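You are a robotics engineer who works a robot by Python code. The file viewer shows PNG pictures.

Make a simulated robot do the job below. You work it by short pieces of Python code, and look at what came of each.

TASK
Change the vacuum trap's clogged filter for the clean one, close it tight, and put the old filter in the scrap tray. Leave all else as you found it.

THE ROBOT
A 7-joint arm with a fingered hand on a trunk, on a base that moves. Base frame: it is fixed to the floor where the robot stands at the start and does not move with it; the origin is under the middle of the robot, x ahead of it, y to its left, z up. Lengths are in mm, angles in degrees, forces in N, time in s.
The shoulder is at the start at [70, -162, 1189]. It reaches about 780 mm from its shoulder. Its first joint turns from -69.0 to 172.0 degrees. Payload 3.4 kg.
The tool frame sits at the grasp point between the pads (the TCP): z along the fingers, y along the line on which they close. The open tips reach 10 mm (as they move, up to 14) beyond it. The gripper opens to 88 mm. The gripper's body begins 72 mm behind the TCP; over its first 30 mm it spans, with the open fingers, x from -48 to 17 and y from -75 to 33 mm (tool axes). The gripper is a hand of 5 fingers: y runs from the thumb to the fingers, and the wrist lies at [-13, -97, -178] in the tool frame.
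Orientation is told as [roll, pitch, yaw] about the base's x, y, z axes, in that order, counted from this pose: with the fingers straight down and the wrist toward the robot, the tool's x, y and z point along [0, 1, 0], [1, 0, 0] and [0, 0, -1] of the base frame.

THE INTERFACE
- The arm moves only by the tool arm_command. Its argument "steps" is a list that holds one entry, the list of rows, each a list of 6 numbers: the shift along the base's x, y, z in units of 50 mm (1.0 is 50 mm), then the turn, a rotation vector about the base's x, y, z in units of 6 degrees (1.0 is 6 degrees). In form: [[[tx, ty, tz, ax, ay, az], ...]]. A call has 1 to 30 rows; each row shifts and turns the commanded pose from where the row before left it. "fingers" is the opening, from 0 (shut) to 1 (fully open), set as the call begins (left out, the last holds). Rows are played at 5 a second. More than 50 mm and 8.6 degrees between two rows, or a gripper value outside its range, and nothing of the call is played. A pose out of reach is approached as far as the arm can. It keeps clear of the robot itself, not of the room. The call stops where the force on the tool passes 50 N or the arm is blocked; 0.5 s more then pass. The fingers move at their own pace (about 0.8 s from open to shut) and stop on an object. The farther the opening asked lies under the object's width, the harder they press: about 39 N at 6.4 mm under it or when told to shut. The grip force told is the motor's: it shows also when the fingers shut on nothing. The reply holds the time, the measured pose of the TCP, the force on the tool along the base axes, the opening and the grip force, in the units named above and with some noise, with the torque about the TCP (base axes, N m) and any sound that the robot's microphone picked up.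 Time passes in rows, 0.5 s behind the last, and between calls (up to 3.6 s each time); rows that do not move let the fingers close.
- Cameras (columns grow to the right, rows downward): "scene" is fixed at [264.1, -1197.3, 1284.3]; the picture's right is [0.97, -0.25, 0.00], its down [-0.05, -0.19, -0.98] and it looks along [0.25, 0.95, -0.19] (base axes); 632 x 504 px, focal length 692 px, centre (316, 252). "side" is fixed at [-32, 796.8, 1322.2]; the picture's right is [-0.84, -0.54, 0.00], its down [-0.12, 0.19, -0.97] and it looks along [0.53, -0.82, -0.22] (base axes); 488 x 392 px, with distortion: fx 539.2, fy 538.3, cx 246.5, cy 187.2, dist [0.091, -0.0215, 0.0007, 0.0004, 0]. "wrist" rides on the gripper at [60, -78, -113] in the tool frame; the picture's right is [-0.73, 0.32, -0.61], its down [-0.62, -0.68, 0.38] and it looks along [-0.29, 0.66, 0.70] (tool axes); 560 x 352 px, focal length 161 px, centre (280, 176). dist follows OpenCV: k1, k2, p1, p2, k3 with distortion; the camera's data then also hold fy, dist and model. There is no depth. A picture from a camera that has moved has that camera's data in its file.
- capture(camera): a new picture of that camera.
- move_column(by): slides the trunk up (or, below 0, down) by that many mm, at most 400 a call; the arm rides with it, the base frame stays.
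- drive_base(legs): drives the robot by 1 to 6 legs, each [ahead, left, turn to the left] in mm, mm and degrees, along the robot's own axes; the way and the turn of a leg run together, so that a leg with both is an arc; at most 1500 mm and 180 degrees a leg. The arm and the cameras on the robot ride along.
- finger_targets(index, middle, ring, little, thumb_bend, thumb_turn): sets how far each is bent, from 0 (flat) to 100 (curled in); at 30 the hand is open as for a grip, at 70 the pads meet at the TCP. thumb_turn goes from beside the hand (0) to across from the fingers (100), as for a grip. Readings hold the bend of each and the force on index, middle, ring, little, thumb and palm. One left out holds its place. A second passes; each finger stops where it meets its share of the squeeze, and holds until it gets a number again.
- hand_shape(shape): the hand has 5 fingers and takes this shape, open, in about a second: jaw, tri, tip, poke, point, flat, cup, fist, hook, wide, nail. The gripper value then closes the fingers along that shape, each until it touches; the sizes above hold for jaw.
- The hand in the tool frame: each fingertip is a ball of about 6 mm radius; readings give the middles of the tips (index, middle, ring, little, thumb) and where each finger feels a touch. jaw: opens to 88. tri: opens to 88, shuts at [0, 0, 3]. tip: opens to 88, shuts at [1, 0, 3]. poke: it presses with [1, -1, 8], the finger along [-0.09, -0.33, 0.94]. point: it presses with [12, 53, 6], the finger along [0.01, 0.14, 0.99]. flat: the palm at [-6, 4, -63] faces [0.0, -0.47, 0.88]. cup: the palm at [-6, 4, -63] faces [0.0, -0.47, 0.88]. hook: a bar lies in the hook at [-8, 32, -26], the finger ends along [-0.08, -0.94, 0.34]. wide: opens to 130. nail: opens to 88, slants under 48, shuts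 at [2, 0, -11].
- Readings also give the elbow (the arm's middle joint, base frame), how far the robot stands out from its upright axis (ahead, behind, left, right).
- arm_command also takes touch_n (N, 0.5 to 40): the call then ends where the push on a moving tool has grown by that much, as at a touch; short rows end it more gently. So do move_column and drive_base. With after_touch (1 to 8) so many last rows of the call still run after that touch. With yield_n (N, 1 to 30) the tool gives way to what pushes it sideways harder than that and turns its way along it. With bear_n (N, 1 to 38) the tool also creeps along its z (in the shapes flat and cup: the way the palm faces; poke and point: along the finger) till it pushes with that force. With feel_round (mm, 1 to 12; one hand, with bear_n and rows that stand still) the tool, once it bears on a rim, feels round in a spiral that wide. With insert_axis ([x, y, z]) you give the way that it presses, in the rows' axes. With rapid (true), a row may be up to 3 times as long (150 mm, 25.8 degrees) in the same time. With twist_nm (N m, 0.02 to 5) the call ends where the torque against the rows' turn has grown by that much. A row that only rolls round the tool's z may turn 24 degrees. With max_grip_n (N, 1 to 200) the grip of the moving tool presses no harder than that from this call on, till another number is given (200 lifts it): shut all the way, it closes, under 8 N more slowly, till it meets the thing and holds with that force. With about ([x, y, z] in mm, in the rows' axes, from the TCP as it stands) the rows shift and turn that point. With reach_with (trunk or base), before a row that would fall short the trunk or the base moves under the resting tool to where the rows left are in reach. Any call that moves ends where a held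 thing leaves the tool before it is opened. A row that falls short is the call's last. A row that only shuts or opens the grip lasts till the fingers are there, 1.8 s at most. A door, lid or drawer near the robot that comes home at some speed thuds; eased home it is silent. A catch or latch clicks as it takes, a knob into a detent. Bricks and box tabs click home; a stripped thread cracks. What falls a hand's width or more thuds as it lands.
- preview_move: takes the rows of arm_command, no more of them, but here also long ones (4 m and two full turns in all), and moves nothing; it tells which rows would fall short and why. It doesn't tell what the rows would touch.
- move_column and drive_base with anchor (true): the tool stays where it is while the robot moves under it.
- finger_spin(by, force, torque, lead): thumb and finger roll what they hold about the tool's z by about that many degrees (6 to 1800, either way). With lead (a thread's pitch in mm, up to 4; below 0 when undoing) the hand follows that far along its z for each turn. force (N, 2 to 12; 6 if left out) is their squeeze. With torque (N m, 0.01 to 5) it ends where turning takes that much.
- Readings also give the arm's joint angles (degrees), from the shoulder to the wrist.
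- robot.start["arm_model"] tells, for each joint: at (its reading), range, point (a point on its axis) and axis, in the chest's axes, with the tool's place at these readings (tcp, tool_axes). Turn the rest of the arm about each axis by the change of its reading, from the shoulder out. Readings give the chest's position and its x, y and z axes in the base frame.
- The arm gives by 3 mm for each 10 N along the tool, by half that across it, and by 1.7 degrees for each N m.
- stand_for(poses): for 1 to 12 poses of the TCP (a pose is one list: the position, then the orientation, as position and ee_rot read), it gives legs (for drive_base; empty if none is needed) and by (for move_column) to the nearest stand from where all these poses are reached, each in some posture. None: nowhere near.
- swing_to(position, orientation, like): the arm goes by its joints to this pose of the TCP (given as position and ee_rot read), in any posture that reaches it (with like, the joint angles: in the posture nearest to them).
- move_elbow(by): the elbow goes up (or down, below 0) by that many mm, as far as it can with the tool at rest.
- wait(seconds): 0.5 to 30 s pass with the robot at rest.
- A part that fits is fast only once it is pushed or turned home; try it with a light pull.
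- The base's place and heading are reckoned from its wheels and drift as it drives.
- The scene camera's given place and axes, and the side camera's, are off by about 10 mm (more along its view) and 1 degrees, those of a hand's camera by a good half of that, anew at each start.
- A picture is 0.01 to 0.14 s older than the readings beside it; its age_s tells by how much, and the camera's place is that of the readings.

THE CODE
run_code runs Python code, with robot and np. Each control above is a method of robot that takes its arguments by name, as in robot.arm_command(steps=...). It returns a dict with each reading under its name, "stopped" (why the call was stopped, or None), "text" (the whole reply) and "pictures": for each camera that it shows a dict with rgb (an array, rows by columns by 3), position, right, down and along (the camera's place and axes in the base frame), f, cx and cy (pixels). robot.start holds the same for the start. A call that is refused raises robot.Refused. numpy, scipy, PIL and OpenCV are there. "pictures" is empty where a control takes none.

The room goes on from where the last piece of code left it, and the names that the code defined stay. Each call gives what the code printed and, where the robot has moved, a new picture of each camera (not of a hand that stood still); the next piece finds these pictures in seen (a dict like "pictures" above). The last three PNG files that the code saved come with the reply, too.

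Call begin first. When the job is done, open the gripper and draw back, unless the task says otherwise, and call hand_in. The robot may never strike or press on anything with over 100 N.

Request:
begin()

```text
The code runs in /workdir/runs/start0.
t: 0.0
position: [377.0, -397.0, 1099.2]
ee_rot: [0.0, 0.0, 0.0]
contact_force: [-0.4, -0.3, 0.2]
moment: [0.02, 0.0, -0.03]
opening: 87.6
finger_force: 0.1
shape: jaw
bend: [30.0, 30.0, 30.0, 30.0, 30.0, 97.0]
finger forces: [0.0, 0.0, 0.0, 0.1, 0.0, 0.1]
fingertips: [[5.3, 48.9, 2.8], [-8.8, 49.4, 2.5], [-22.7, 50.4, 0.2], [-36.1, 47.4, -15.9], [-0.1, -50.3, 1.5]]
joint angles: [2.4, 146.7, -37.1, 120.4, -4.6, 13.1, 136.2]
elbow: [82.1, -346.6, 1436.2]
trunk travel left (down, up): [-675.0, 265.0]
robot x, y, heading: [2.4, -2.0, -0.1]
stands out: [441.0, 261.0, 261.0, 462.0]
chest position: [0.3, -2.8, 1189.1]
chest axes: [[1.0, 0.0, 0.0], [0.0, 1.0, 0.0021], [0.0, -0.0021, 1.0]]
at 0 s; pictures: scene, wrist, side
```

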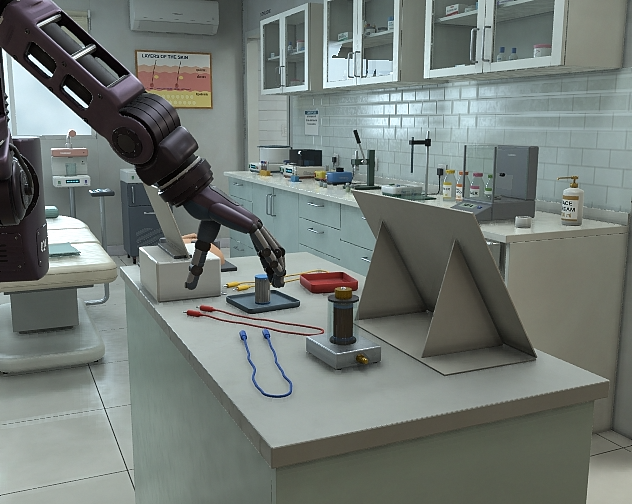

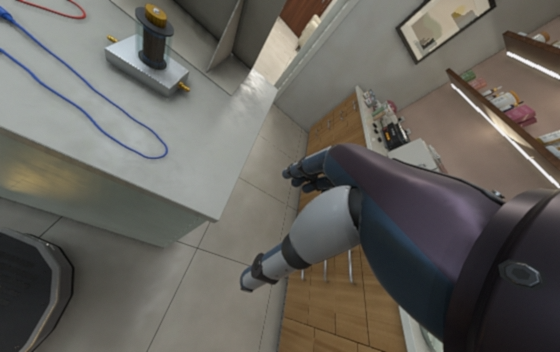

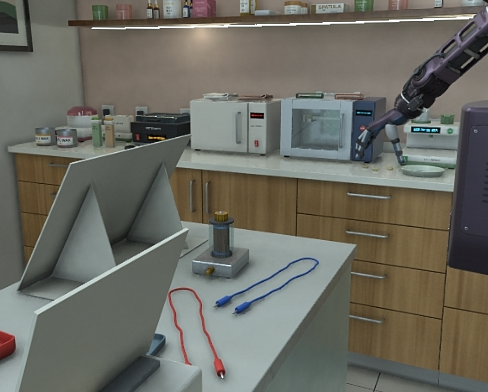

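```python
from PIL import Image
import cv2, json
st=robot.start
print({k:(v if k not in('pictures','text') else None) for k,v in st.items()})
def crop(p,box,s,name):
    im=Image.fromarray(p['rgb']).crop(box)
    im=im.resize((int(im.width*s),int(im.height*s)),Image.LANCZOS); im.save(name)
P=st['pictures']
for k,v in P.items(): print(k,{a:b for a,b in v.items() if a!='rgb'})
crop(P['scene'],(120,180,420,420),4,'a.png')
crop(P['side'],(0,180,360,392),3.5,'b.png')
crop(P['wrist'],(60,0,260,130),5,'c.png')
```

```text
{'stopped': None, 'text': None, 't': 0.0, 'position': [377.0, -397.0, 1099.2], 'ee_rot': [0.0, 0.0, 0.0], 'contact_force': [-0.4, -0.3, 0.2], 'moment': [0.02, 0.0, -0.03], 'opening': 87.6, 'finger_force': 0.1, 'shape': 'jaw', 'bend': [30.0, 30.0, 30.0, 30.0, 30.0, 97.0], 'finger forces': [0.0, 0.0, 0.0, 0.1, 0.0, 0.1], 'fingertips': [[5.3, 48.9, 2.8], [-8.8, 49.4, 2.5], [-22.7, 50.4, 0.2], [-36.1, 47.4, -15.9], [-0.1, -50.3, 1.5]], 'joint angles': [2.4, 146.7, -37.1, 120.4, -4.6, 13.1, 136.2], 'elbow': [82.1, -346.6, 1436.2], 'trunk travel left (down, up)': [-675.0, 265.0], 'robot x, y, heading': [2.4, -2.0, -0.1], 'stands out': [441.0, 261.0, 261.0, 462.0], 'chest position': [0.3, -2.8, 1189.1], 'chest axes': [[1.0, 0.0, 0.0], [0.0, 1.0, 0.0021], [0.0, -0.0021, 1.0]], 'pictures': None, 'arm_model': {'at': [2.42, 146.65, -37.14, 120.37, -4.64, 13.1, 136.24], 'range': [[-66.0, 170.0], [-23.0, 147.0], [-147.0, 147.0], [2.0, 144.0], [-164.0, 164.0], [-81.0, 81.0], [-172.0, 172.0]], 'point': [[70.0, -92.6, 0.2], [70.0, -159.2, 0.3], [66.8, -209.9, 77.8], [82.3, -342.9, 250.1], [153.0, -376.9, 209.6], [280.3, -405.0, 89.1], [313.4, -405.1, 45.2]], 'axis': [[0.0, -1.0, 0.0021], [-0.9991, -0.0001, -0.0422], [-0.0352, -0.548, 0.8358], [0.5848, 0.6669, 0.4619], [0.717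, -0.1586, -0.6788], [0.5522, 0.7236, 0.4142], [0.6019, -0.0022, -0.7985]], 'slides': [False, False, False, False, False, False, False], 'tcp': [377.2, -392.9, -88.7], 'tool_axes': [[-0.0002, 1.0, -0.0029], [1.0, 0.0002, 0.0001], [0.0001, -0.0029, -1.0]]}}
scene {'position': array([  264.1, -1197.3,  1284.3]), 'right': array([ 0.9675, -0.2528,  0.    ]), 'down': array([-0.0491, -0.188 , -0.9809]), 'along': array([ 0.2479,  0.9491, -0.1943]), 'f': 692.4, 'cx': 316.0, 'cy': 252.0, 'age_s': 0.08}
wrist {'position': array([ 299. , -338.5, 1212.1]), 'right': array([ 0.3216, -0.7268,  0.6069]), 'down': array([-0.6807, -0.623 , -0.3854]), 'along': array([ 0.6582, -0.2891, -0.6951]), 'f': 160.9, 'cx': 280.0, 'cy': 176.0, 'age_s': 0.051}
side {'position': array([ -32. ,  796.8, 1322.2]), 'right': array([-0.8412, -0.5408,  0.    ]), 'down': array([-0.1202,  0.187 , -0.975 ]), 'along': array([ 0.5273, -0.8201, -0.2223]), 'f': 539.2, 'cx': 246.5, 'cy': 187.2, 'fy': 538.3, 'dist': array([ 0.091 , -0.0215,  0.0007,  0.0004,  0.    ]), 'model': 'radial', 'age_s': 0.086}
at 0 s; pictures: a.png, b.png, c.png
```

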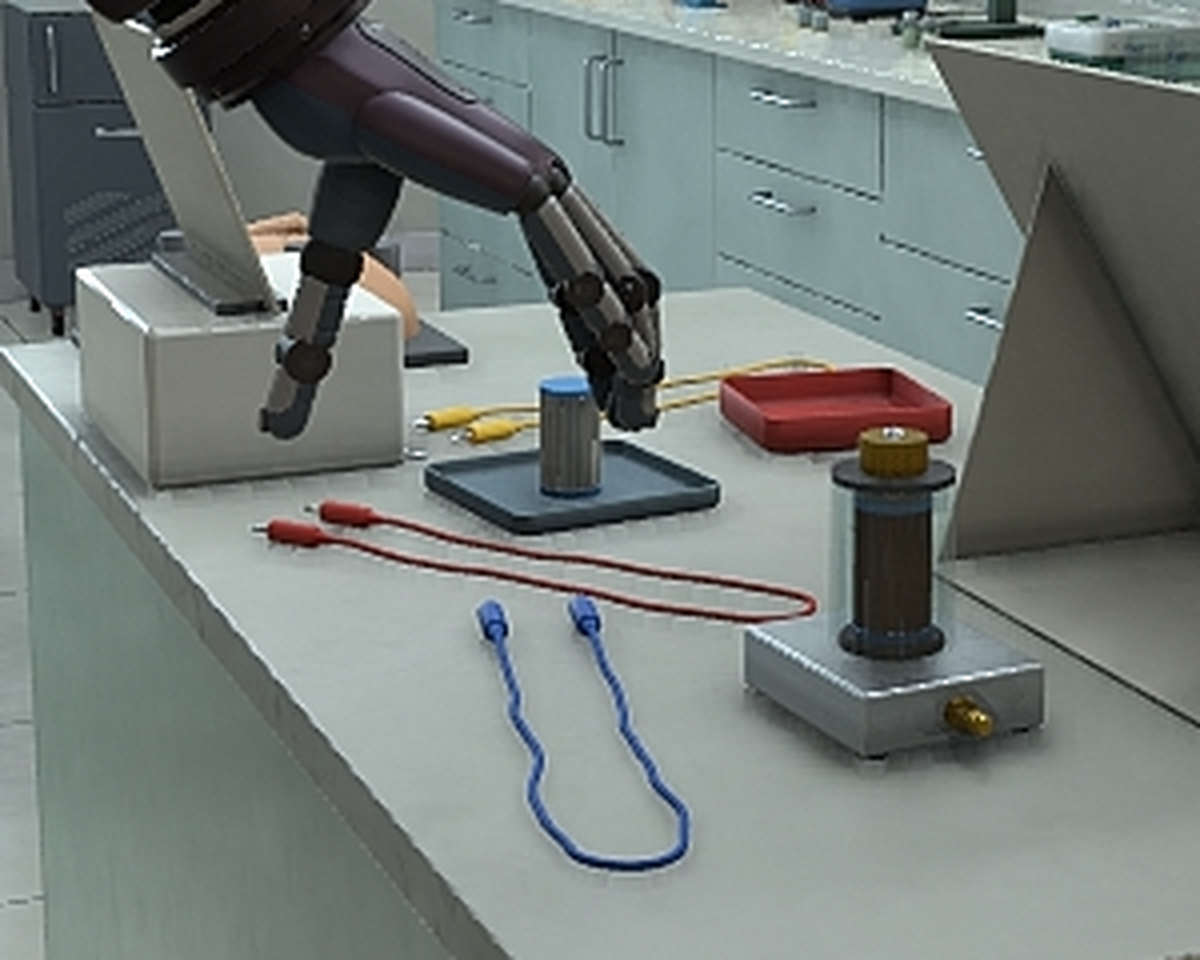

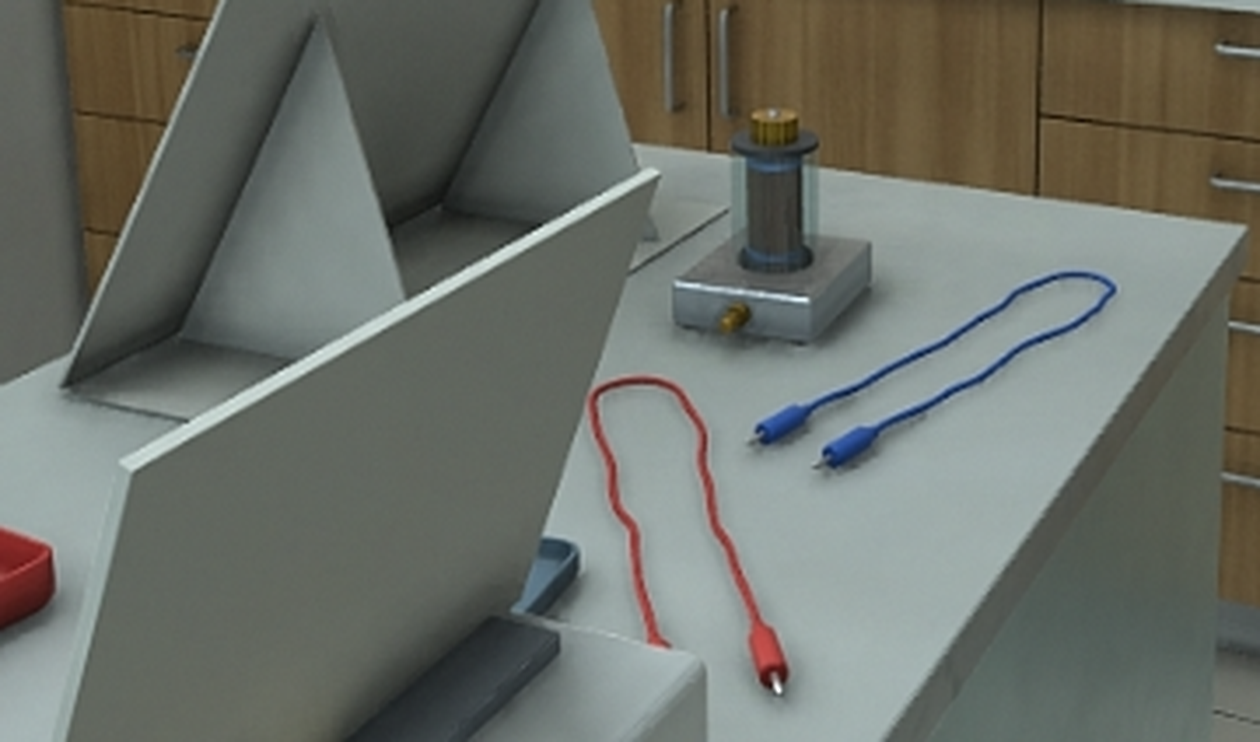

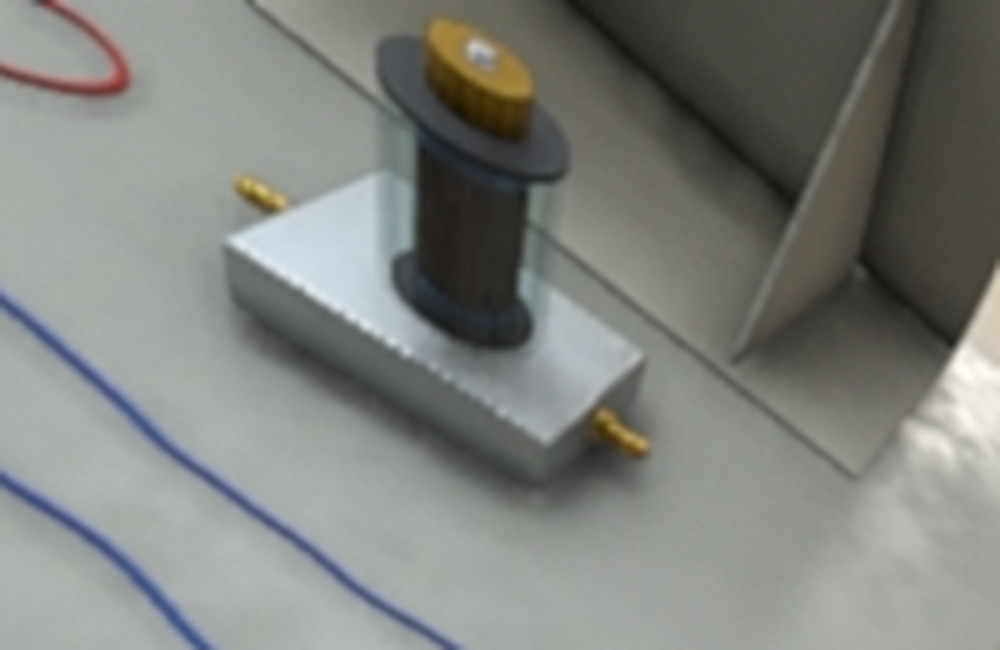

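```python
from scipy.spatial.transform import Rotation as Rot
np.set_printoptions(precision=1,suppress=True,linewidth=150)
def ray(p,u,v):
    if 'dist' in p:
        K=np.array([[p['f'],0,p['cx']],[0,p['fy'],p['cy']],[0,0,1]])
        x,y=cv2.undistortPoints(np.array([[[u,v]]],float),K,np.array(p['dist']))[0,0]
    else: x=(u-p['cx'])/p['f'];y=(v-p['cy'])/p['f']
    d=x*p['right']+y*p['down']+p['along']
    return np.array(p['position'],float),d/np.linalg.norm(d)
def tri(obs):
    A=np.zeros((3,3));b=np.zeros(3);R=[ray(*o) for o in obs]
    for o,d in R:
        M=np.eye(3)-np.outer(d,d);A+=M;b+=M@o
    X=np.linalg.solve(A,b)
    return X,[round(float(np.linalg.norm(np.cross(X-o,d))),1) for o,d in R]
def onz(p,u,v,z):
    o,d=ray(p,u,v);return o+d*(z-o[2])/d[2]
def proj(p,X):
    r=np.array(X,float)-p['position'];x=r@p['right']/(r@p['along']);y=r@p['down']/(r@p['along'])
    if 'dist' in p:
        k1,k2,p1,p2,k3=p['dist'];r2=x*x+y*y;s=1+k1*r2+k2*r2*r2
        x,y=x*s+2*p1*x*y+p2*(r2+2*x*x),y*s+p1*(r2+2*y*y)+2*p2*x*y
        return np.array([p['cx']+p['f']*x,p['cy']+p['fy']*y])
    return np.array([p['cx']+p['f']*x,p['cy']+p['f']*y])
S=lambda x,y:(P['scene'],120+x/4,180+y/4)
D=lambda x,y:(P['side'],x/3.5,180+y/3.5)
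W=lambda x,y:(P['wrist'],60+x/5,y/5)
print('stud top',tri([S(893,433),D(774,114),W(481,50)]))
print('stud top',tri([S(893,433),D(774,114)]))
print('corner near-right top',tri([S(868,695),D(871,242),W(548,445)]))
print('corner near-left top',tri([S(744,628),D(812,293),W(225,243)]))
print('blue plug',tri([S(585,614),D(783,424)]),tri([S(491,620),D(849,446)]))
print('table corner',tri([(P['scene'],272,449),D(1247,227),(P['wrist'],219,219)]))
print('red plug',tri([S(293,533),D(768,655)]))
```

```text
stud top (array([ 601.4,  -95.7, 1005.7]), [12.4, 12.5, 4.1])
stud top (array([ 603.7, -102.7, 1005.3]), [11.8, 11.8])
corner near-right top (array([ 571.8, -160. ,  911.4]), [10.8, 12.5, 5.6])
corner near-left top (array([545.5, -58.9, 912.9]), [13.7, 15.3, 6.3])
blue plug (array([497.2,  38.5, 887.3]), [10.8, 10.8]) (array([453.5,  40.8, 887. ]), [11.1, 11.1])
table corner (array([ 416.5, -402.1,  881.6]), [9.5, 11.7, 6.4])
red plug (array([377.3, 217.6, 884.7]), [11.5, 11.5])
at 0 s; pictures: none, as the robot has not moved
```

```python
s=lambda x,y:(P['scene'],x,y); d=lambda x,y:(P['side'],x,y)
print('board top +y',tri([s(352,190),d(72,163)]))
print('board top -y',tri([s(471,213),d(190,135)]))
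for n,(u,v) in dict(boardbase_near=(443,376),boardback=(536,358),boardbase_far=(355,323),clean=(262.5,304),traycorner=(251,313),trayL=(226,303),trayR=(300,306),redtray=(312,293),redR=(357,290),box=(158,302),box2=(220,296)).items():
    print(n,onz(P['scene'],u,v,872), onz(P['scene'],u,v,880))
print(onz(P['scene'],272,449,880),onz(P['scene'],608,381,880))
crop(P['scene'],(320,160,620,420),3,'a.png')
crop(P['scene'],(310,275,390,375),10,'b.png')
crop(P['scene'],(215,260,365,320),8,'c.png')
```

```text
board top +y (array([ 707.9,  189.7, 1143. ]), [14.1, 14.1])
board top -y (array([ 775.6, -214. , 1144.9]), [12.3, 12.3])
boardbase_near [ 728.3 -228.8  872. ] [ 719.3 -247.6  880. ]
boardback [ 919.8 -191.9  872. ] [ 907.  -211.4  880. ]
boardbase_far [679.9  82.8 872. ] [671.8  58.  880. ]
clean [524.8 271.3 872. ] [519.8 242.8 880. ]
traycorner [488.4 207.2 872. ] [484.1 180.  880. ]
trayL [447.4 300.2 872. ] [443.9 271.1 880. ]
trayR [601.7 234.3 872. ] [595.1 206.5 880. ]
redtray [655.2 337.4 872. ] [647.6 307.6 880. ]
redR [766.7 337.7 872. ] [757.  307.9 880. ]
box [300.8 347.2 872. ] [300.1 317.2 880. ]
box2 [441.8 364.6 872. ] [438.4 334.3 880. ]
[ 411.4 -418.7  880. ] [ 957.6 -331.5  880. ]
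at 0 s; pictures: a.png, b.png, c.png
```

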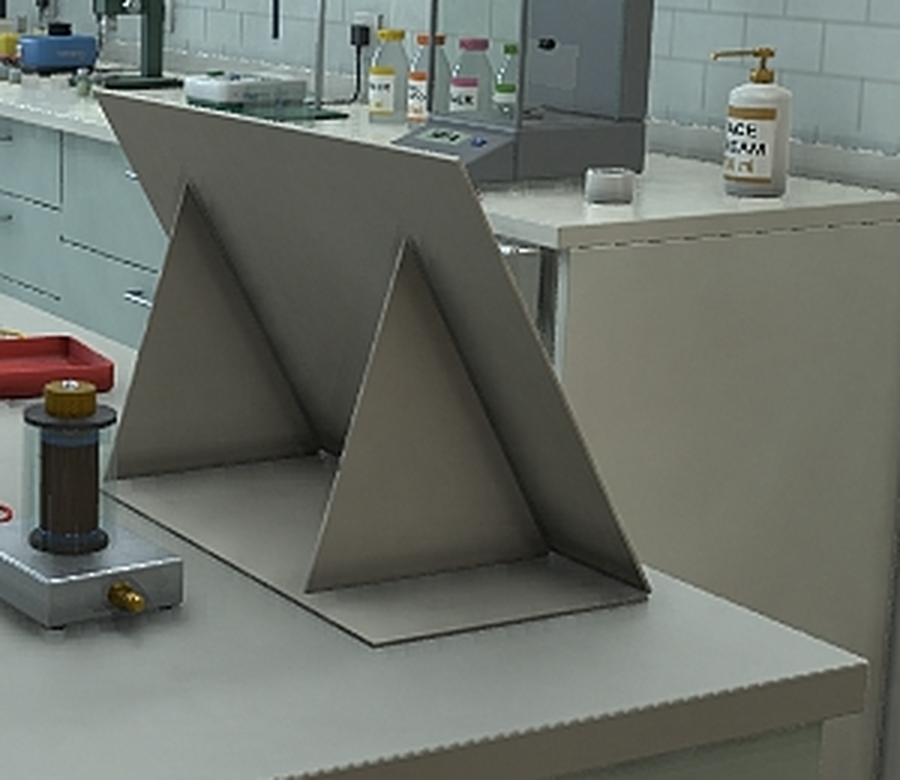

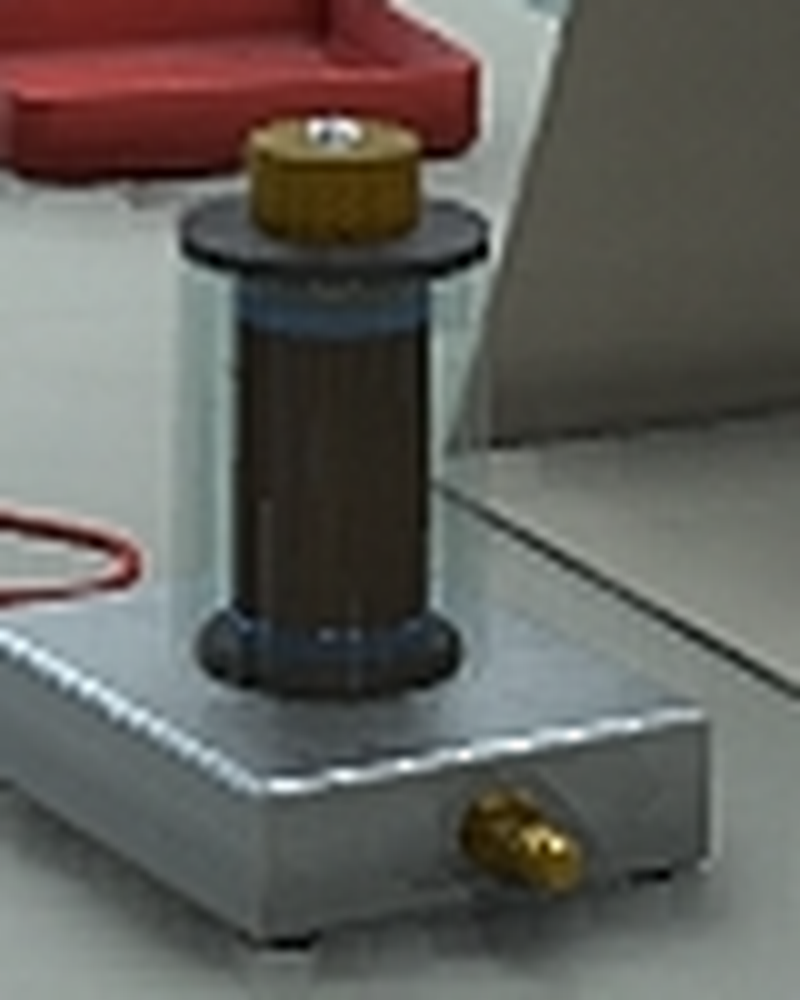

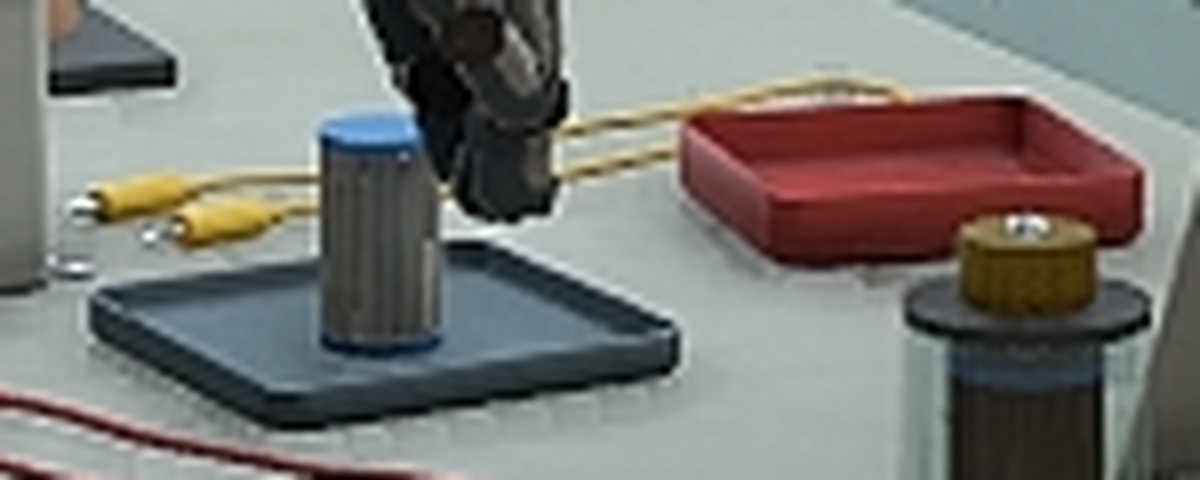

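```python
R0=np.array([[0,1,0],[1,0,0],[0,0,-1.]])
def Rof(e): return Rot.from_euler('xyz',e,degrees=True).as_matrix()@R0
def eof(R): return Rot.from_matrix(R@R0.T).as_euler('xyz',degrees=True)
cur=robot.start
def show(r,keys=('t','position','ee_rot','contact_force','moment','opening','finger_force','finger forces','joint angles','stopped')):
    print(' | '.join(f"{k}: {r.get(k)}" for k in keys))
def do(fn,quiet=False,full=False,**kw):
    global cur
    r=getattr(robot,fn)(**kw)
    if 'position' in r: cur=r
    if full: print(r['text'])
    elif not quiet:
        show(r)
        for l in r['text'].split('\n'):
            if l.split(':')[0] not in r and not l.startswith('at '): print('   >>',l)
    return r
def rows_to(p=None,e=None,step=30,astep=6,frm=None):
    p0=np.array(cur['position']) if frm is None else np.array(frm[0]); e0=cur['ee_rot'] if frm is None else frm[1]
    dp=np.zeros(3) if p is None else np.array(p,float)-p0
    rv=np.zeros(3) if e is None else Rot.from_matrix(Rof(e)@Rof(e0).T).as_rotvec(degrees=True)
    n=int(max(1,np.ceil(np.linalg.norm(dp)/step),np.ceil(np.linalg.norm(rv)/astep)))
    return [list(map(float,np.r_[dp/50/n,rv/6/n]))]*n
def go(p=None,e=None,step=30,astep=6,hold=0,**kw):
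    rows=rows_to(p,e,step,astep)+[[0]*6]*hold
    r=None
    while rows:
        r=do('arm_command',steps=[rows[:30]],**kw); rows=rows[30:]
        if r['stopped']: break
    return r
def rel(d,n=1,hold=0,**kw):
    return do('arm_command',steps=[[list(map(float,np.r_[np.array(d)/50/n,0,0,0]))]*n+[[0]*6]*hold],**kw)
def prev(p,e):
    print(robot.preview_move(steps=[rows_to(p,e,40,8)])['text'])
prev([500,-130,1100],[0,0,0])
r=go([500,-130,1100],[0,0,0],full=True)
```

```text
would fall short: row 2, 3, 4, 5, 6, 7, 8 (row 2: joint 2, 7 at its end (1 is at the shoulder); short by 24.0 mm and 0.0 degrees; another posture of the arm reaches the last pose; with reach_with the robot looks for a place from which the rows are in reach)
fingertips at the last pose, as now bent (base frame): [[549.0, -124.0, 1098.0], [550.0, -138.0, 1097.0], [550.0, -152.0, 1100.0], [548.0, -165.0, 1116.0], [450.0, -129.0, 1099.0]]
t: 0.9
position: [396.7, -353.3, 1096.1]
ee_rot: [0.5, 0.0, 0.2]
contact_force: [-0.8, -0.5, -0.1]
moment: [0.0, 0.01, 0.02]
opening: 87.6
finger_force: 0.2
shape: jaw
bend: [30.0, 30.0, 30.0, 30.0, 30.0, 97.0]
finger forces: [0.0, 0.0, 0.1, 0.0, 0.0, 0.1]
fingertips: [[5.3, 48.9, 2.8], [-8.8, 49.4, 2.5], [-22.7, 50.4, 0.2], [-36.1, 47.4, -15.9], [-0.1, -50.3, 1.5]]
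joint angles: [-0.3, 146.9, -27.8, 124.4, -35.9, 9.6, 173.8]
elbow: [94.8, -340.4, 1441.2]
out of reach, approached as far as the arm can: row 2 (row 2: joint 2, 7 at its end (1 is at the shoulder); short by 10.0 mm and 0.0 degrees)
joints allow a turn about the tool's z of: [0.0, -90.0]
trunk travel left (down, up): [-675.0, 265.0]
robot x, y, heading: [2.4, -2.0, -0.1]
stands out: [461.0, 261.0, 261.0, 426.0]
chest position: [0.4, -2.9, 1189.2]
chest axes: [[1.0, 0.0, 0.0], [0.0, 1.0, 0.0022], [0.0, -0.0022, 1.0]]
at 1 s; pictures: scene, wrist, side
```

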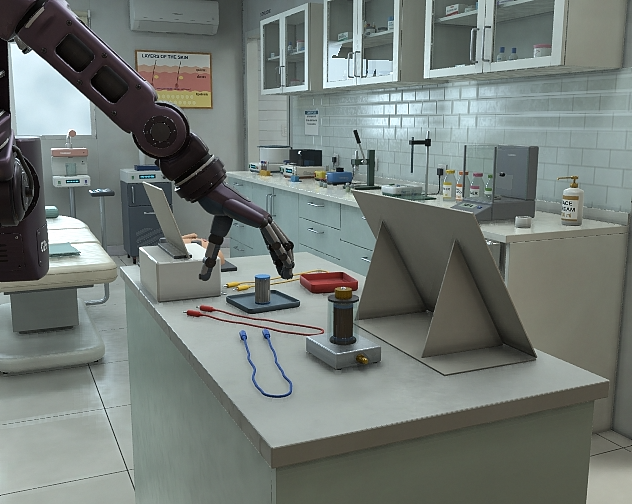

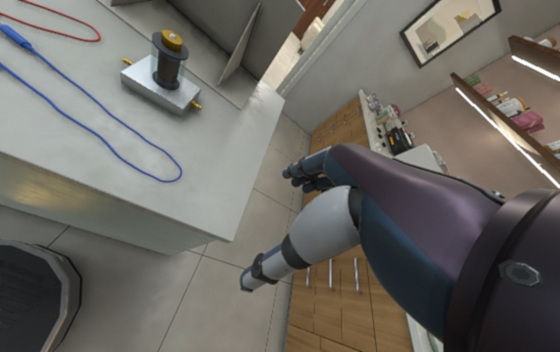

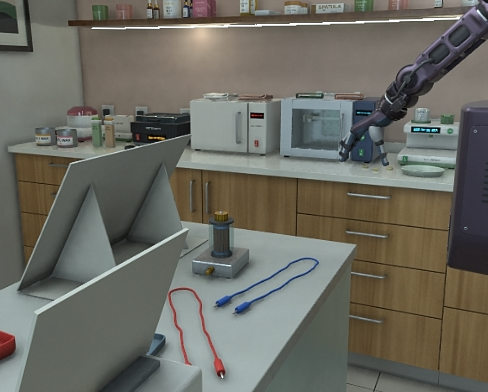

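```python
from scipy.optimize import least_squares
AM=robot.start['arm_model']
q0=np.array(AM['at']);RG=np.array(AM['range']);PT=np.array(AM['point']);AX=np.array(AM['axis']);AX/=np.linalg.norm(AX,axis=1)[:,None]
T0=np.array(AM['tcp']);TA=np.array(AM['tool_axes']).T
def fk(q,chest=None,allp=False):
    R=np.eye(3);t=np.zeros(3);pts=[]
    for i in range(7):
        pts.append(R@PT[i]+t)
        Ri=Rot.from_rotvec(AX[i]*np.radians(q[i]-q0[i])).as_matrix()
        t=R@(PT[i]-Ri@PT[i])+t;R=R@Ri
    c=np.array(cur['chest position']) if chest is None else np.array(chest)
    if allp: return R@T0+t+c,R@TA,np.array(pts)+c
    return R@T0+t+c,R@TA
print(fk(cur['joint angles'])[0],cur['position'])
MID=RG.mean(1);HW=(RG[:,1]-RG[:,0])/2
def ik(p,e,qi,chest=None,w=3):
    Rt=Rof(e)
    def f(q):
        x,R=fk(q,chest)
        return np.r_[x-p,Rot.from_matrix(R@Rt.T).as_rotvec(degrees=True)*4,w*((q-MID)/HW)**3]
    s=least_squares(f,np.clip(qi,RG[:,0]+.1,RG[:,1]-.1),bounds=(RG[:,0],RG[:,1]),max_nfev=60)
    return s.x,np.linalg.norm(s.fun[:6]),np.min(HW-abs(s.x-MID))
rng=np.random.default_rng(0)
def iks(p,e,chest=None,n=10):
    out=[]
    for i in range(n):
        q,er,m=ik(np.array(p,float),e,MID+HW*rng.uniform(-.8,.8,7),chest)
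        if er<2 and not any(np.abs(q-o[0]).max()<8 for o in out): out.append((q,m))
    return sorted(out,key=lambda o:-o[1])
for ch in ([0,0,1189],[0,0,1350]):
  for p,e in (([600,-96,1000],[0,0,0]),([600,-96,1000],[0,0,45]),([520,255,930],[0,0,45]),([690,350,930],[0,0,45])):
    print(ch,p,e)
    for q,m in iks(p,e,ch,8): print('   ',q,round(m),'elbow',fk(q,ch,True)[2][3])
print(onz(P['scene'],120,268,876),onz(P['scene'],272,449,876))
```

```text
[ 397.9 -351.2 1099.7] [396.7, -353.3, 1096.1]
[0, 0, 1189] [600, -96, 1000] [0, 0, 0]
    [ 103.7   32.5 -113.    92.6 -115.2   57.3 -108.2] 24 elbow [ 339.5 -303.1 1244. ]
    [ 100.9   33.4 -108.7   92.7   63.2  -59.9   70.4] 21 elbow [ 339.6 -306.7 1232.4]
[0, 0, 1189] [600, -96, 1000] [0, 0, 45]
    [ 88.2  38.6 -89.4  81.3  90.5 -52.2  -2.9] 29 elbow [ 329.3 -329.6 1182. ]
    [118.8 -20.2 147.   81.3  93.7  56.5  75.4] 0 elbow [ 340.4  -66.9 1310.5]
    [  64.9   31.   -48.    81.2 -112.2   75.8  172. ] 0 elbow [ 327.9 -300.4 1090.2]
[0, 0, 1189] [520, 255, 930] [0, 0, 45]
    [ 80.  -12.7 -92.8  60.4  60.6 -53.1  36.8] 10 elbow [ 360.5  -63.7 1136.4]
    [  85.9  -13.5 -102.5   60.4 -111.3   47.  -139.5] 10 elbow [ 362.9  -60.3 1161.7]
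[0, 0, 1189] [690, 350, 930] [0, 0, 45]
[0, 0, 1350] [600, -96, 1000] [0, 0, 0]
    [  78.5   29.5 -106.9   81.9 -137.2   50.6 -103. ] 27 elbow [ 344.9 -288.  1286.1]
    [ 70.5  30.8 -93.6  81.9  39.1 -56.   69.3] 25 elbow [ 333.3 -293.3 1255.3]
[0, 0, 1350] [600, -96, 1000] [0, 0, 45]
    [ 62.4  32.5 -75.7  69.7  76.6 -44.5 -12.8] 37 elbow [ 317.4 -302.3 1229.3]
    [  54.5   29.7  -59.7   69.6 -112.1   52.7  163.6] 8 elbow [ 306.8 -291.4 1199.4]
    [  93.3   23.7 -139.1   69.6  -35.6   12.5  142.6] 8 elbow [ 361.1 -266.6 1345.5]
    [ 93.8 -19.7 140.7  69.7 112.3  52.8  64.7] 3 elbow [ 368.   -72.4 1348.1]
    [  92.5  -21.1  137.1   69.6  -65.5  -54.9 -114.1] 2 elbow [ 366.   -66.2 1342.2]
[0, 0, 1350] [520, 255, 930] [0, 0, 45]
[0, 0, 1350] [690, 350, 930] [0, 0, 45]
[213.1 715.3 876. ] [ 412.8 -411.   876. ]
at 1 s; pictures: none, as the robot has not moved
```

```python
def Rz(a): return Rot.from_euler('z',a,degrees=True).as_matrix()
def ikb(p,e,base,h,qi):
    pl=Rz(-base[2])@(np.array(p,float)-[base[0],base[1],0]); el=eof(Rz(-base[2])@Rof(e))
    return ik(pl,el,qi,[0,0,h])
qi=np.array([70,32,-85,80,70,-50,10.])
for s_ in (150,220,290):
  for h in (1200,1280):
    b=Rz(10)@np.array([25,s_,0]);base=[b[0],b[1],10]
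    print('stand',np.round(base),h)
    for p,ys in (([600,-96,950],(-30,0,30)),([600,-96,1100],(-30,0,30)),([520,255,930],(0,30,60)),([690,340,930],(10,30,50))):
        o=[]
        for y in ys:
            q,er,m=ikb(p,[0,0,y],base,h,qi);o.append(f"y{y}: err {er:.0f} m {m:.0f} {np.round(q).astype(int)}")
        print('  ',p,' | '.join(o))
```

```text
stand [ -1. 152.  10.] 1200
   [600, -96, 950] y-30: err 0 m 13 [  94   61 -110   96   51  -68   88] | y0: err 0 m 27 [ 75  68 -85  94  57 -54  47] | y30: err 0 m 33 [ 68  68 -74  84  86 -48  -6]
   [600, -96, 1100] y-30: err 0 m 7 [ 126   58 -126   96   72  -74   78] | y0: err 0 m 15 [ 112   67 -104   94   76  -66   40] | y30: err 0 m 19 [105  68 -95  84  98 -62  -5]
   [520, 255, 930] y0: err 0 m 15 [ 101   12 -123   99   56  -66  112] | y30: err 0 m 23 [  87   26 -105  102   48  -58   72] | y60: err 0 m 32 [ 77  31 -90  95  67 -49  20]
   [690, 340, 930] y10: err 17 m 7 [ 79 -16 -76  12  50 -48  37] | y30: err 16 m 10 [ 78 -12 -74  12  66 -44   6] | y50: err 25 m 10 [ 79 -10 -72  12  83 -45 -25]
stand [ -1. 152.  10.] 1280
   [600, -96, 950] y-30: err 0 m 18 [ 75  58 -98  89  41 -63  91] | y0: err 0 m 34 [ 57  63 -75  88  48 -47  48] | y30: err 0 m 39 [ 51  62 -63  77  82 -42 -11]
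   [600, -96, 1100] y-30: err 0 m 10 [ 110   61 -118   98   61  -71   84] | y0: err 0 m 21 [ 93  69 -94  96  66 -60  44] | y30: err 0 m 27 [ 85  70 -84  86  91 -54  -5]
   [520, 255, 930] y0: err 0 m 13 [  85   13 -119   92   43  -68  110] | y30: err 0 m 24 [ 70  25 -97  94  36 -57  67] | y60: err 0 m 35 [ 63  28 -84  88  59 -46  13]
   [690, 340, 930] y10: err 33 m 8 [ 70 -15 -78  12  44 -40  42] | y30: err 32 m 10 [ 70 -12 -74  12  61 -34   8] | y50: err 41 m 10 [ 71  -9 -74  12  83 -36 -28]
stand [-14. 221.  10.] 1200
   [600, -96, 950] y-30: err 0 m 18 [ 85  66 -98  87  52 -63  74] | y0: err 0 m 31 [ 70  71 -77  83  67 -50  30] | y30: err 0 m 30 [ 66  68 -70  69  98 -51 -26]
   [600, -96, 1100] y-30: err 0 m 8 [ 120   64 -117   87   70  -73   64] | y0: err 0 m 16 [108  71 -99  83  80 -65  25] | y30: err 0 m 16 [104  69 -95  69 105 -65 -21]
   [520, 255, 930] y0: err 0 m 15 [  99   26 -121  106   50  -66  106] | y30: err 0 m 25 [  83   39 -100  106   48  -56   62] | y60: err 0 m 33 [ 75  41 -87  98  73 -48   9]
   [690, 340, 930] y10: err 0 m 17 [ 78  -6 -78  19  55 -51  32] | y30: err 2 m 12 [ 78  -5 -70  14  68 -46  -2] | y50: err 14 m 10 [ 78  -3 -64  12  81 -49 -34]
stand [-14. 221.  10.] 1280
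   [600, -96, 950] y-30: err 0 m 24 [ 67  62 -86  81  44 -57  77] | y0: err 0 m 39 [ 53  65 -66  77  60 -42  29] | y30: err 0 m 34 [ 50  61 -56  62  95 -47 -33]
   [600, -96, 1100] y-30: err 0 m 13 [ 102   67 -107   89   60  -68   70] | y0: err 0 m 24 [ 87  72 -87  85  73 -57  28] | y30: err 0 m 24 [ 84  70 -82  72 101 -57 -23]
   [520, 255, 930] y0: err 0 m 14 [  82   26 -115   99   37  -67  104] | y30: err 0 m 27 [ 66  37 -91  99  37 -54  58] | y60: err 0 m 36 [ 61  38 -80  90  65 -45   3]
   [690, 340, 930] y10: err 15 m 10 [ 70  -9 -70  12  44 -40  32] | y30: err 17 m 10 [ 70  -6 -68  12  65 -36  -4] | y50: err 29 m 10 [ 71  -3 -73  12  90 -39 -37]
stand [-26. 290.  10.] 1200
   [600, -96, 950] y-30: err 0 m 24 [ 78  68 -87  74  57 -57  58] | y0: err 0 m 34 [ 67  70 -71  67  79 -47   9] | y30: err 0 m 23 [ 69  63 -68  46 107 -58 -47]
   [600, -96, 1100] y-30: err 0 m 11 [ 113   67 -108   74   70  -70   49] | y0: err 0 m 18 [105  70 -95  67  87 -63   7] | y30: err 0 m 11 [104  64 -95  46 113 -70 -41]
   [520, 255, 930] y0: err 0 m 15 [  95   40 -115  110   45  -66   96] | y30: err 0 m 27 [ 78  50 -93 107  52 -54  49] | y60: err 0 m 33 [ 72  50 -83  97  81 -48  -5]
   [690, 340, 930] y10: err 0 m 29 [ 78   9 -83  37  59 -52  36] | y30: err 0 m 28 [ 77   9 -74  30  72 -48  -1] | y50: err 9 m 10 [ 79   4 -68  12  91 -52 -42]
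stand [-26. 290.  10.] 1280
   [600, -96, 950] y-30: err 0 m 31 [ 60  63 -76  67  50 -50  60] | y0: err 0 m 40 [ 50  63 -59  59  76 -41   4] | y30: err 0 m 24 [ 56  54 -50  33 102 -57 -59]
   [600, -96, 1100] y-30: err 0 m 18 [ 95  70 -97  76  63 -63  55] | y0: err 0 m 26 [ 84  72 -82  70  82 -55   9] | y30: err 0 m 18 [ 85  66 -82  49 110 -63 -43]
   [520, 255, 930] y0: err 0 m 16 [  76   40 -106  102   33  -65   94] | y30: err 0 m 31 [ 61  47 -83 100  41 -50  46] | y60: err 0 m 37 [ 58  46 -76  89  75 -44 -11]
   [690, 340, 930] y10: err 4 m 11 [ 70  -2 -68  13  50 -40  22] | y30: err 9 m 10 [ 71   1 -69  12  75 -38 -15] | y50: err 24 m 10 [ 70   3 -64  12  88 -43 -46]
at 1 s; pictures: none, as the robot has not moved
```

```python
q,er,m=ik(np.array([420,-300,1130.]),[0,0,0],qi);print(q,er,m)
try:
    r=do('swing_to',position=[420,-300,1130],orientation=[0,0,0],like=[float(x) for x in q],full=True)
except robot.Refused as e: print('refused',e)
```

```text
[122.3  83.1 -97.9 124.9  82.4 -80.   42.6] 0.09778650893707451 1.008610662440816
t: 5.4
position: [419.9, -300.6, 1130.3]
ee_rot: [0.4, -0.2, 0.3]
contact_force: [-0.2, 0.2, -0.1]
moment: [0.01, 0.0, 0.03]
opening: 87.5
finger_force: 0.0
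shape: jaw
bend: [30.0, 30.0, 30.0, 30.0, 30.0, 97.0]
finger forces: [0.0, 0.0, 0.0, 0.1, 0.0, 0.1]
fingertips: [[5.3, 48.9, 2.8], [-8.8, 49.4, 2.5], [-22.7, 50.4, 0.2], [-36.1, 47.4, -15.9], [-0.1, -50.3, 1.5]]
joint angles: [85.2, 83.6, -62.3, 126.8, 78.2, -81.2, 42.9]
elbow: [131.2, -465.4, 1221.8]
trunk travel left (down, up): [-675.0, 265.0]
robot x, y, heading: [2.4, -2.0, -0.1]
stands out: [484.0, 261.0, 261.0, 535.0]
chest position: [0.3, -1.1, 1209.7]
chest axes: [[1.0, 0.0, -0.0002], [0.0, 1.0, 0.0023], [0.0002, -0.0023, 1.0]]
at 5 s; pictures: scene, wrist, side
```

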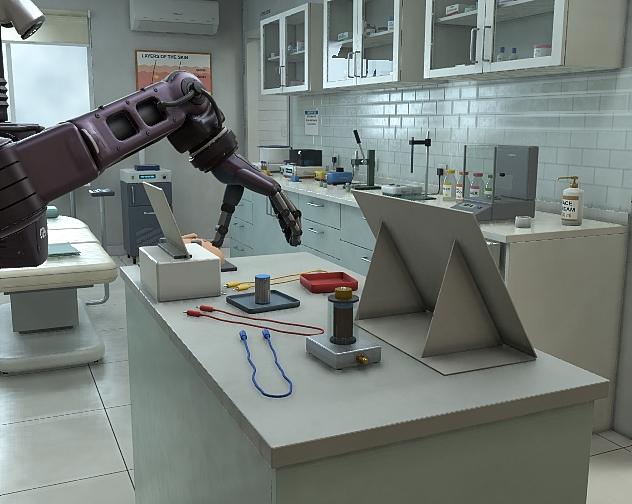

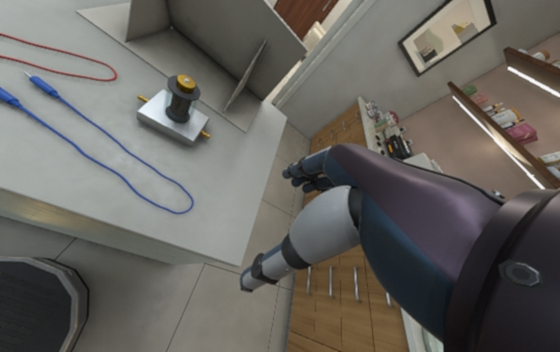

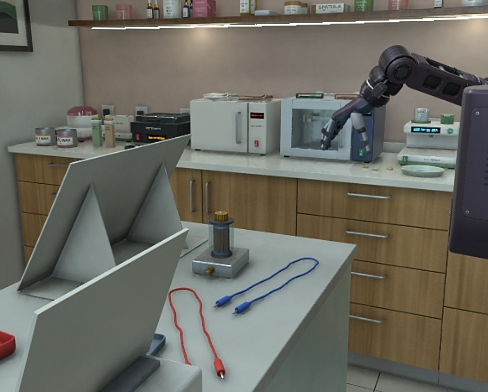

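```python
w=seen['wrist']
print('body foot',onz(w,163,262,0),onz(w,60,245,0),'top corner',onz(w,244,263,876),onz(w,0,189,876))
r=do('drive_base',legs=[[0,0,10],[15,290,0]],full=True)
```

```text
body foot [ 399.5 -321.9    0. ] [287.7  86.5   0. ] top corner [ 420.2 -402.2  876. ] [350.7 -47.9 876. ]
t: 9.8
position: [459.2, -178.2, 1130.3]
ee_rot: [0.3, -0.2, 9.9]
contact_force: [-0.5, -0.3, 0.3]
moment: [-0.03, -0.02, -0.03]
opening: 87.5
finger_force: 0.0
shape: jaw
bend: [30.0, 30.0, 30.0, 30.0, 30.0, 97.0]
finger forces: [0.0, 0.1, 0.1, 0.1, 0.0, 0.0]
fingertips: [[5.3, 48.9, 2.8], [-8.8, 49.4, 2.5], [-22.7, 50.4, 0.2], [-36.1, 47.4, -15.9], [-0.1, -50.3, 1.5]]
joint angles: [85.3, 83.6, -62.3, 126.8, 78.2, -81.3, 42.9]
elbow: [201.5, -390.1, 1220.5]
trunk travel left (down, up): [-697.0, 243.0]
robot x, y, heading: [-5.7, 44.6, 9.7]
stands out: [484.0, 261.0, 261.0, 535.0]
chest position: [-4.6, 44.1, 1211.6]
chest axes: [[0.9855, 0.1698, -0.0002], [-0.1698, 0.9855, 0.0023], [0.0005, -0.0022, 1.0]]
stops so far: 1
stopped in leg 2: the robot was blocked (the scanner: something stands in the base's way); the commanded pose is now the measured one
at 10 s; pictures: scene, wrist, side
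```

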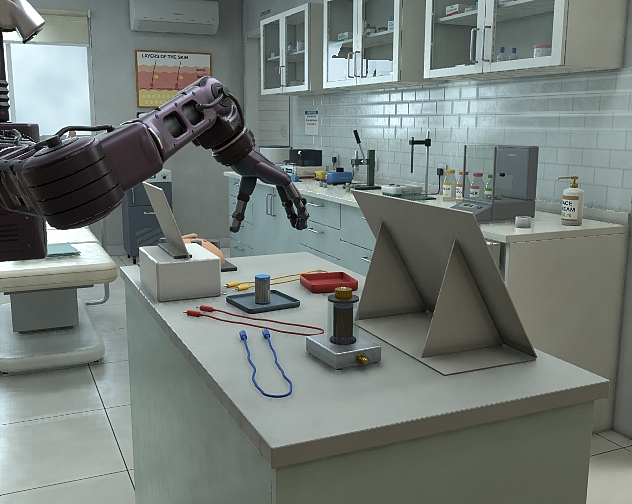

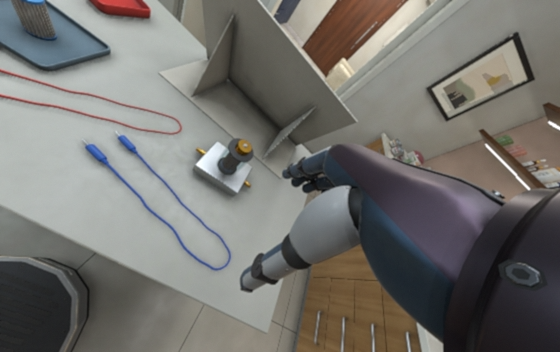

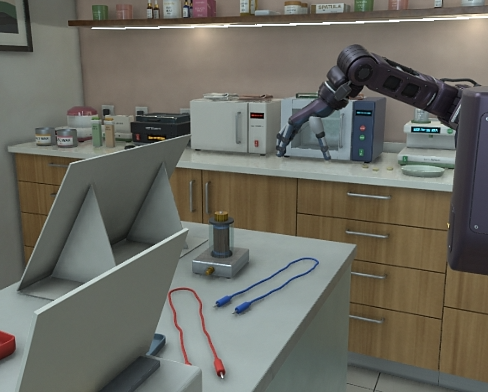

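```python
views=[robot.start['pictures']['wrist'],seen['wrist']]
prev([440,0,1130],[0,0,70])
r=go([440,0,1130],[0,0,70])
w=r['pictures']['wrist'];crop(w,(0,0,560,352),2.2,'a.png')
```

```text
every row is in reach
fingertips at the last pose, as now bent (base frame): [[452.0, 49.0, 1128.0], [466.0, 45.0, 1127.0], [479.0, 40.0, 1130.0], [490.0, 34.0, 1146.0], [423.0, -46.0, 1129.0]]
t: 12.6 | position: [441.9, 0.1, 1130.7] | ee_rot: [0.1, 0.1, 69.9] | contact_force: [-0.3, 0.1, -0.5] | moment: [-0.02, 0.02, 0.02] | opening: 87.5 | finger_force: 0.2 | finger forces: [0.1, 0.0, 0.1, 0.0, 0.1, 0.0] | joint angles: [83.6, 57.1, -60.3, 118.4, 97.6, -76.2, 1.9] | stopped: None
Traceback (most recent call last):
  File "code9", line 5, in <module>
    w=r['pictures']['wrist'];crop(w,(0,0,560,352),2.2,'a.png')
      ~~~~~~~~~~~~~^^^^^^^^^
KeyError: 'wrist'
at 13 s; pictures: scene, wrist, side
```

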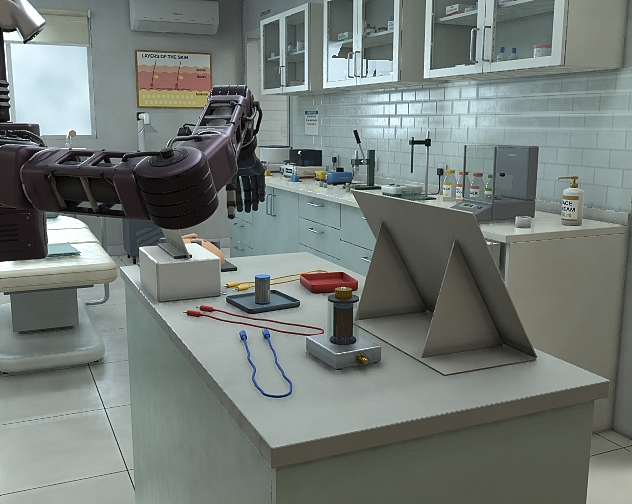

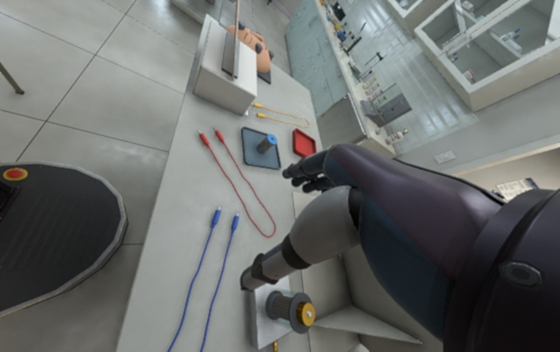

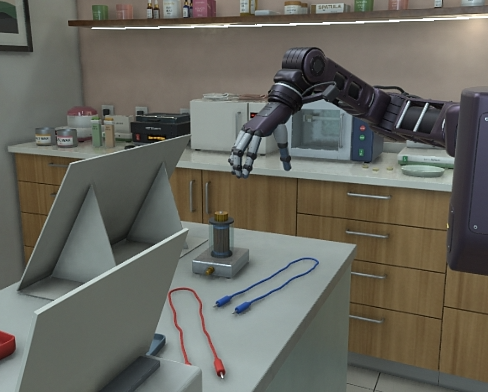

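```python
w=seen['wrist'];views.append(w)
print('foot',onz(w,21,93,0), 'edge',onz(w,186,92,876),onz(w,117,350,876))
for z in (150,200,250): print('base rim',z,onz(w,127,220,z),onz(w,60,165,z),onz(w,60,293,z))
crop(w,(0,0,340,352),3,'a.png')
```

```text
foot [-450.4  678.     0. ] edge [293.8 348.7 876. ] [ 373.5 -151.8  876. ]
base rim 150 [230.3 128.9 150. ] [-87.4 310.6 150. ] [ 156.5 -163.2  150. ]
base rim 200 [236.2 120.6 200. ] [-67. 294. 200.] [ 165.7 -158.2  200. ]
base rim 250 [242.  112.3 250. ] [-46.7 277.4 250. ] [ 174.9 -153.1  250. ]
at 13 s; pictures: a.png
```

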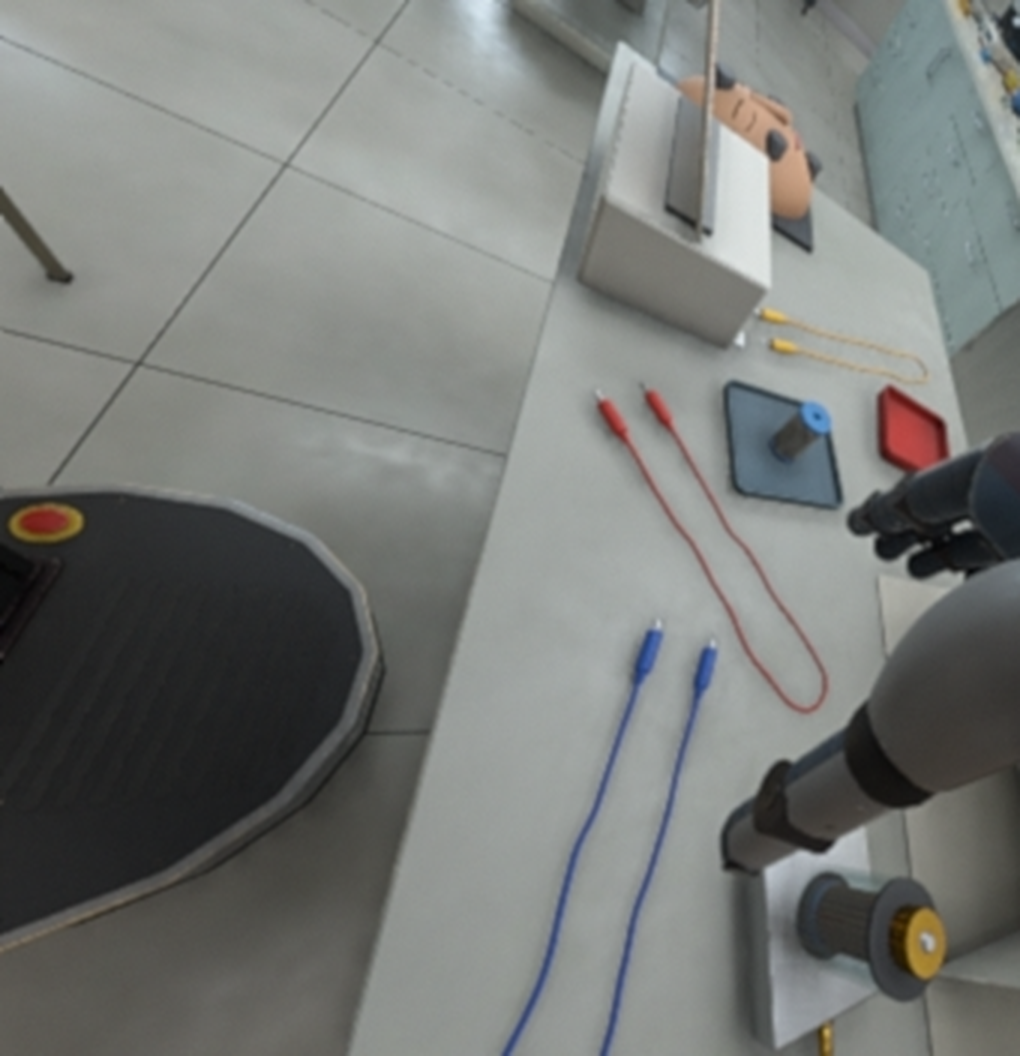

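```python
r=go([490,-230,1130],[0,0,15])
r=do('drive_base',legs=[[-8,240,0]],full=True)
```

```text
t: 15.1 | position: [489.0, -230.3, 1129.4] | ee_rot: [-0.1, -0.2, 15.0] | contact_force: [-0.1, 1.0, 0.1] | moment: [-0.05, 0.01, -0.01] | opening: 87.5 | finger_force: 0.1 | finger forces: [0.1, 0.0, 0.1, 0.1, 0.1, 0.1] | joint angles: [77.8, 86.2, -56.7, 113.9, 83.4, -75.3, 23.0] | stopped: None
t: 17.4
position: [488.1, -228.2, 1128.7]
ee_rot: [-0.2, -0.2, 15.1]
contact_force: [-0.5, -0.5, -0.1]
moment: [0.0, -0.02, 0.0]
opening: 87.5
finger_force: 0.2
shape: jaw
bend: [30.0, 30.0, 30.0, 30.0, 30.0, 97.0]
finger forces: [0.0, 0.1, 0.0, 0.0, 0.0, 0.1]
fingertips: [[5.3, 48.9, 2.8], [-8.8, 49.4, 2.5], [-22.7, 50.4, 0.2], [-36.1, 47.4, -15.9], [-0.1, -50.3, 1.5]]
joint angles: [77.8, 86.2, -56.8, 114.0, 83.3, -75.3, 23.1]
elbow: [187.3, -392.9, 1216.1]
trunk travel left (down, up): [-697.0, 243.0]
robot x, y, heading: [-5.4, 49.5, 10.1]
stands out: [506.0, 261.0, 261.0, 534.0]
chest position: [-4.0, 44.7, 1210.8]
chest axes: [[0.9855, 0.1698, -0.0002], [-0.1698, 0.9855, 0.0024], [0.0006, -0.0023, 1.0]]
stops so far: 2
stopped in leg 1: the robot was blocked (the scanner: something stands in the base's way); the commanded pose is now the measured one
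at 17 s; pictures: scene, wrist, side
```

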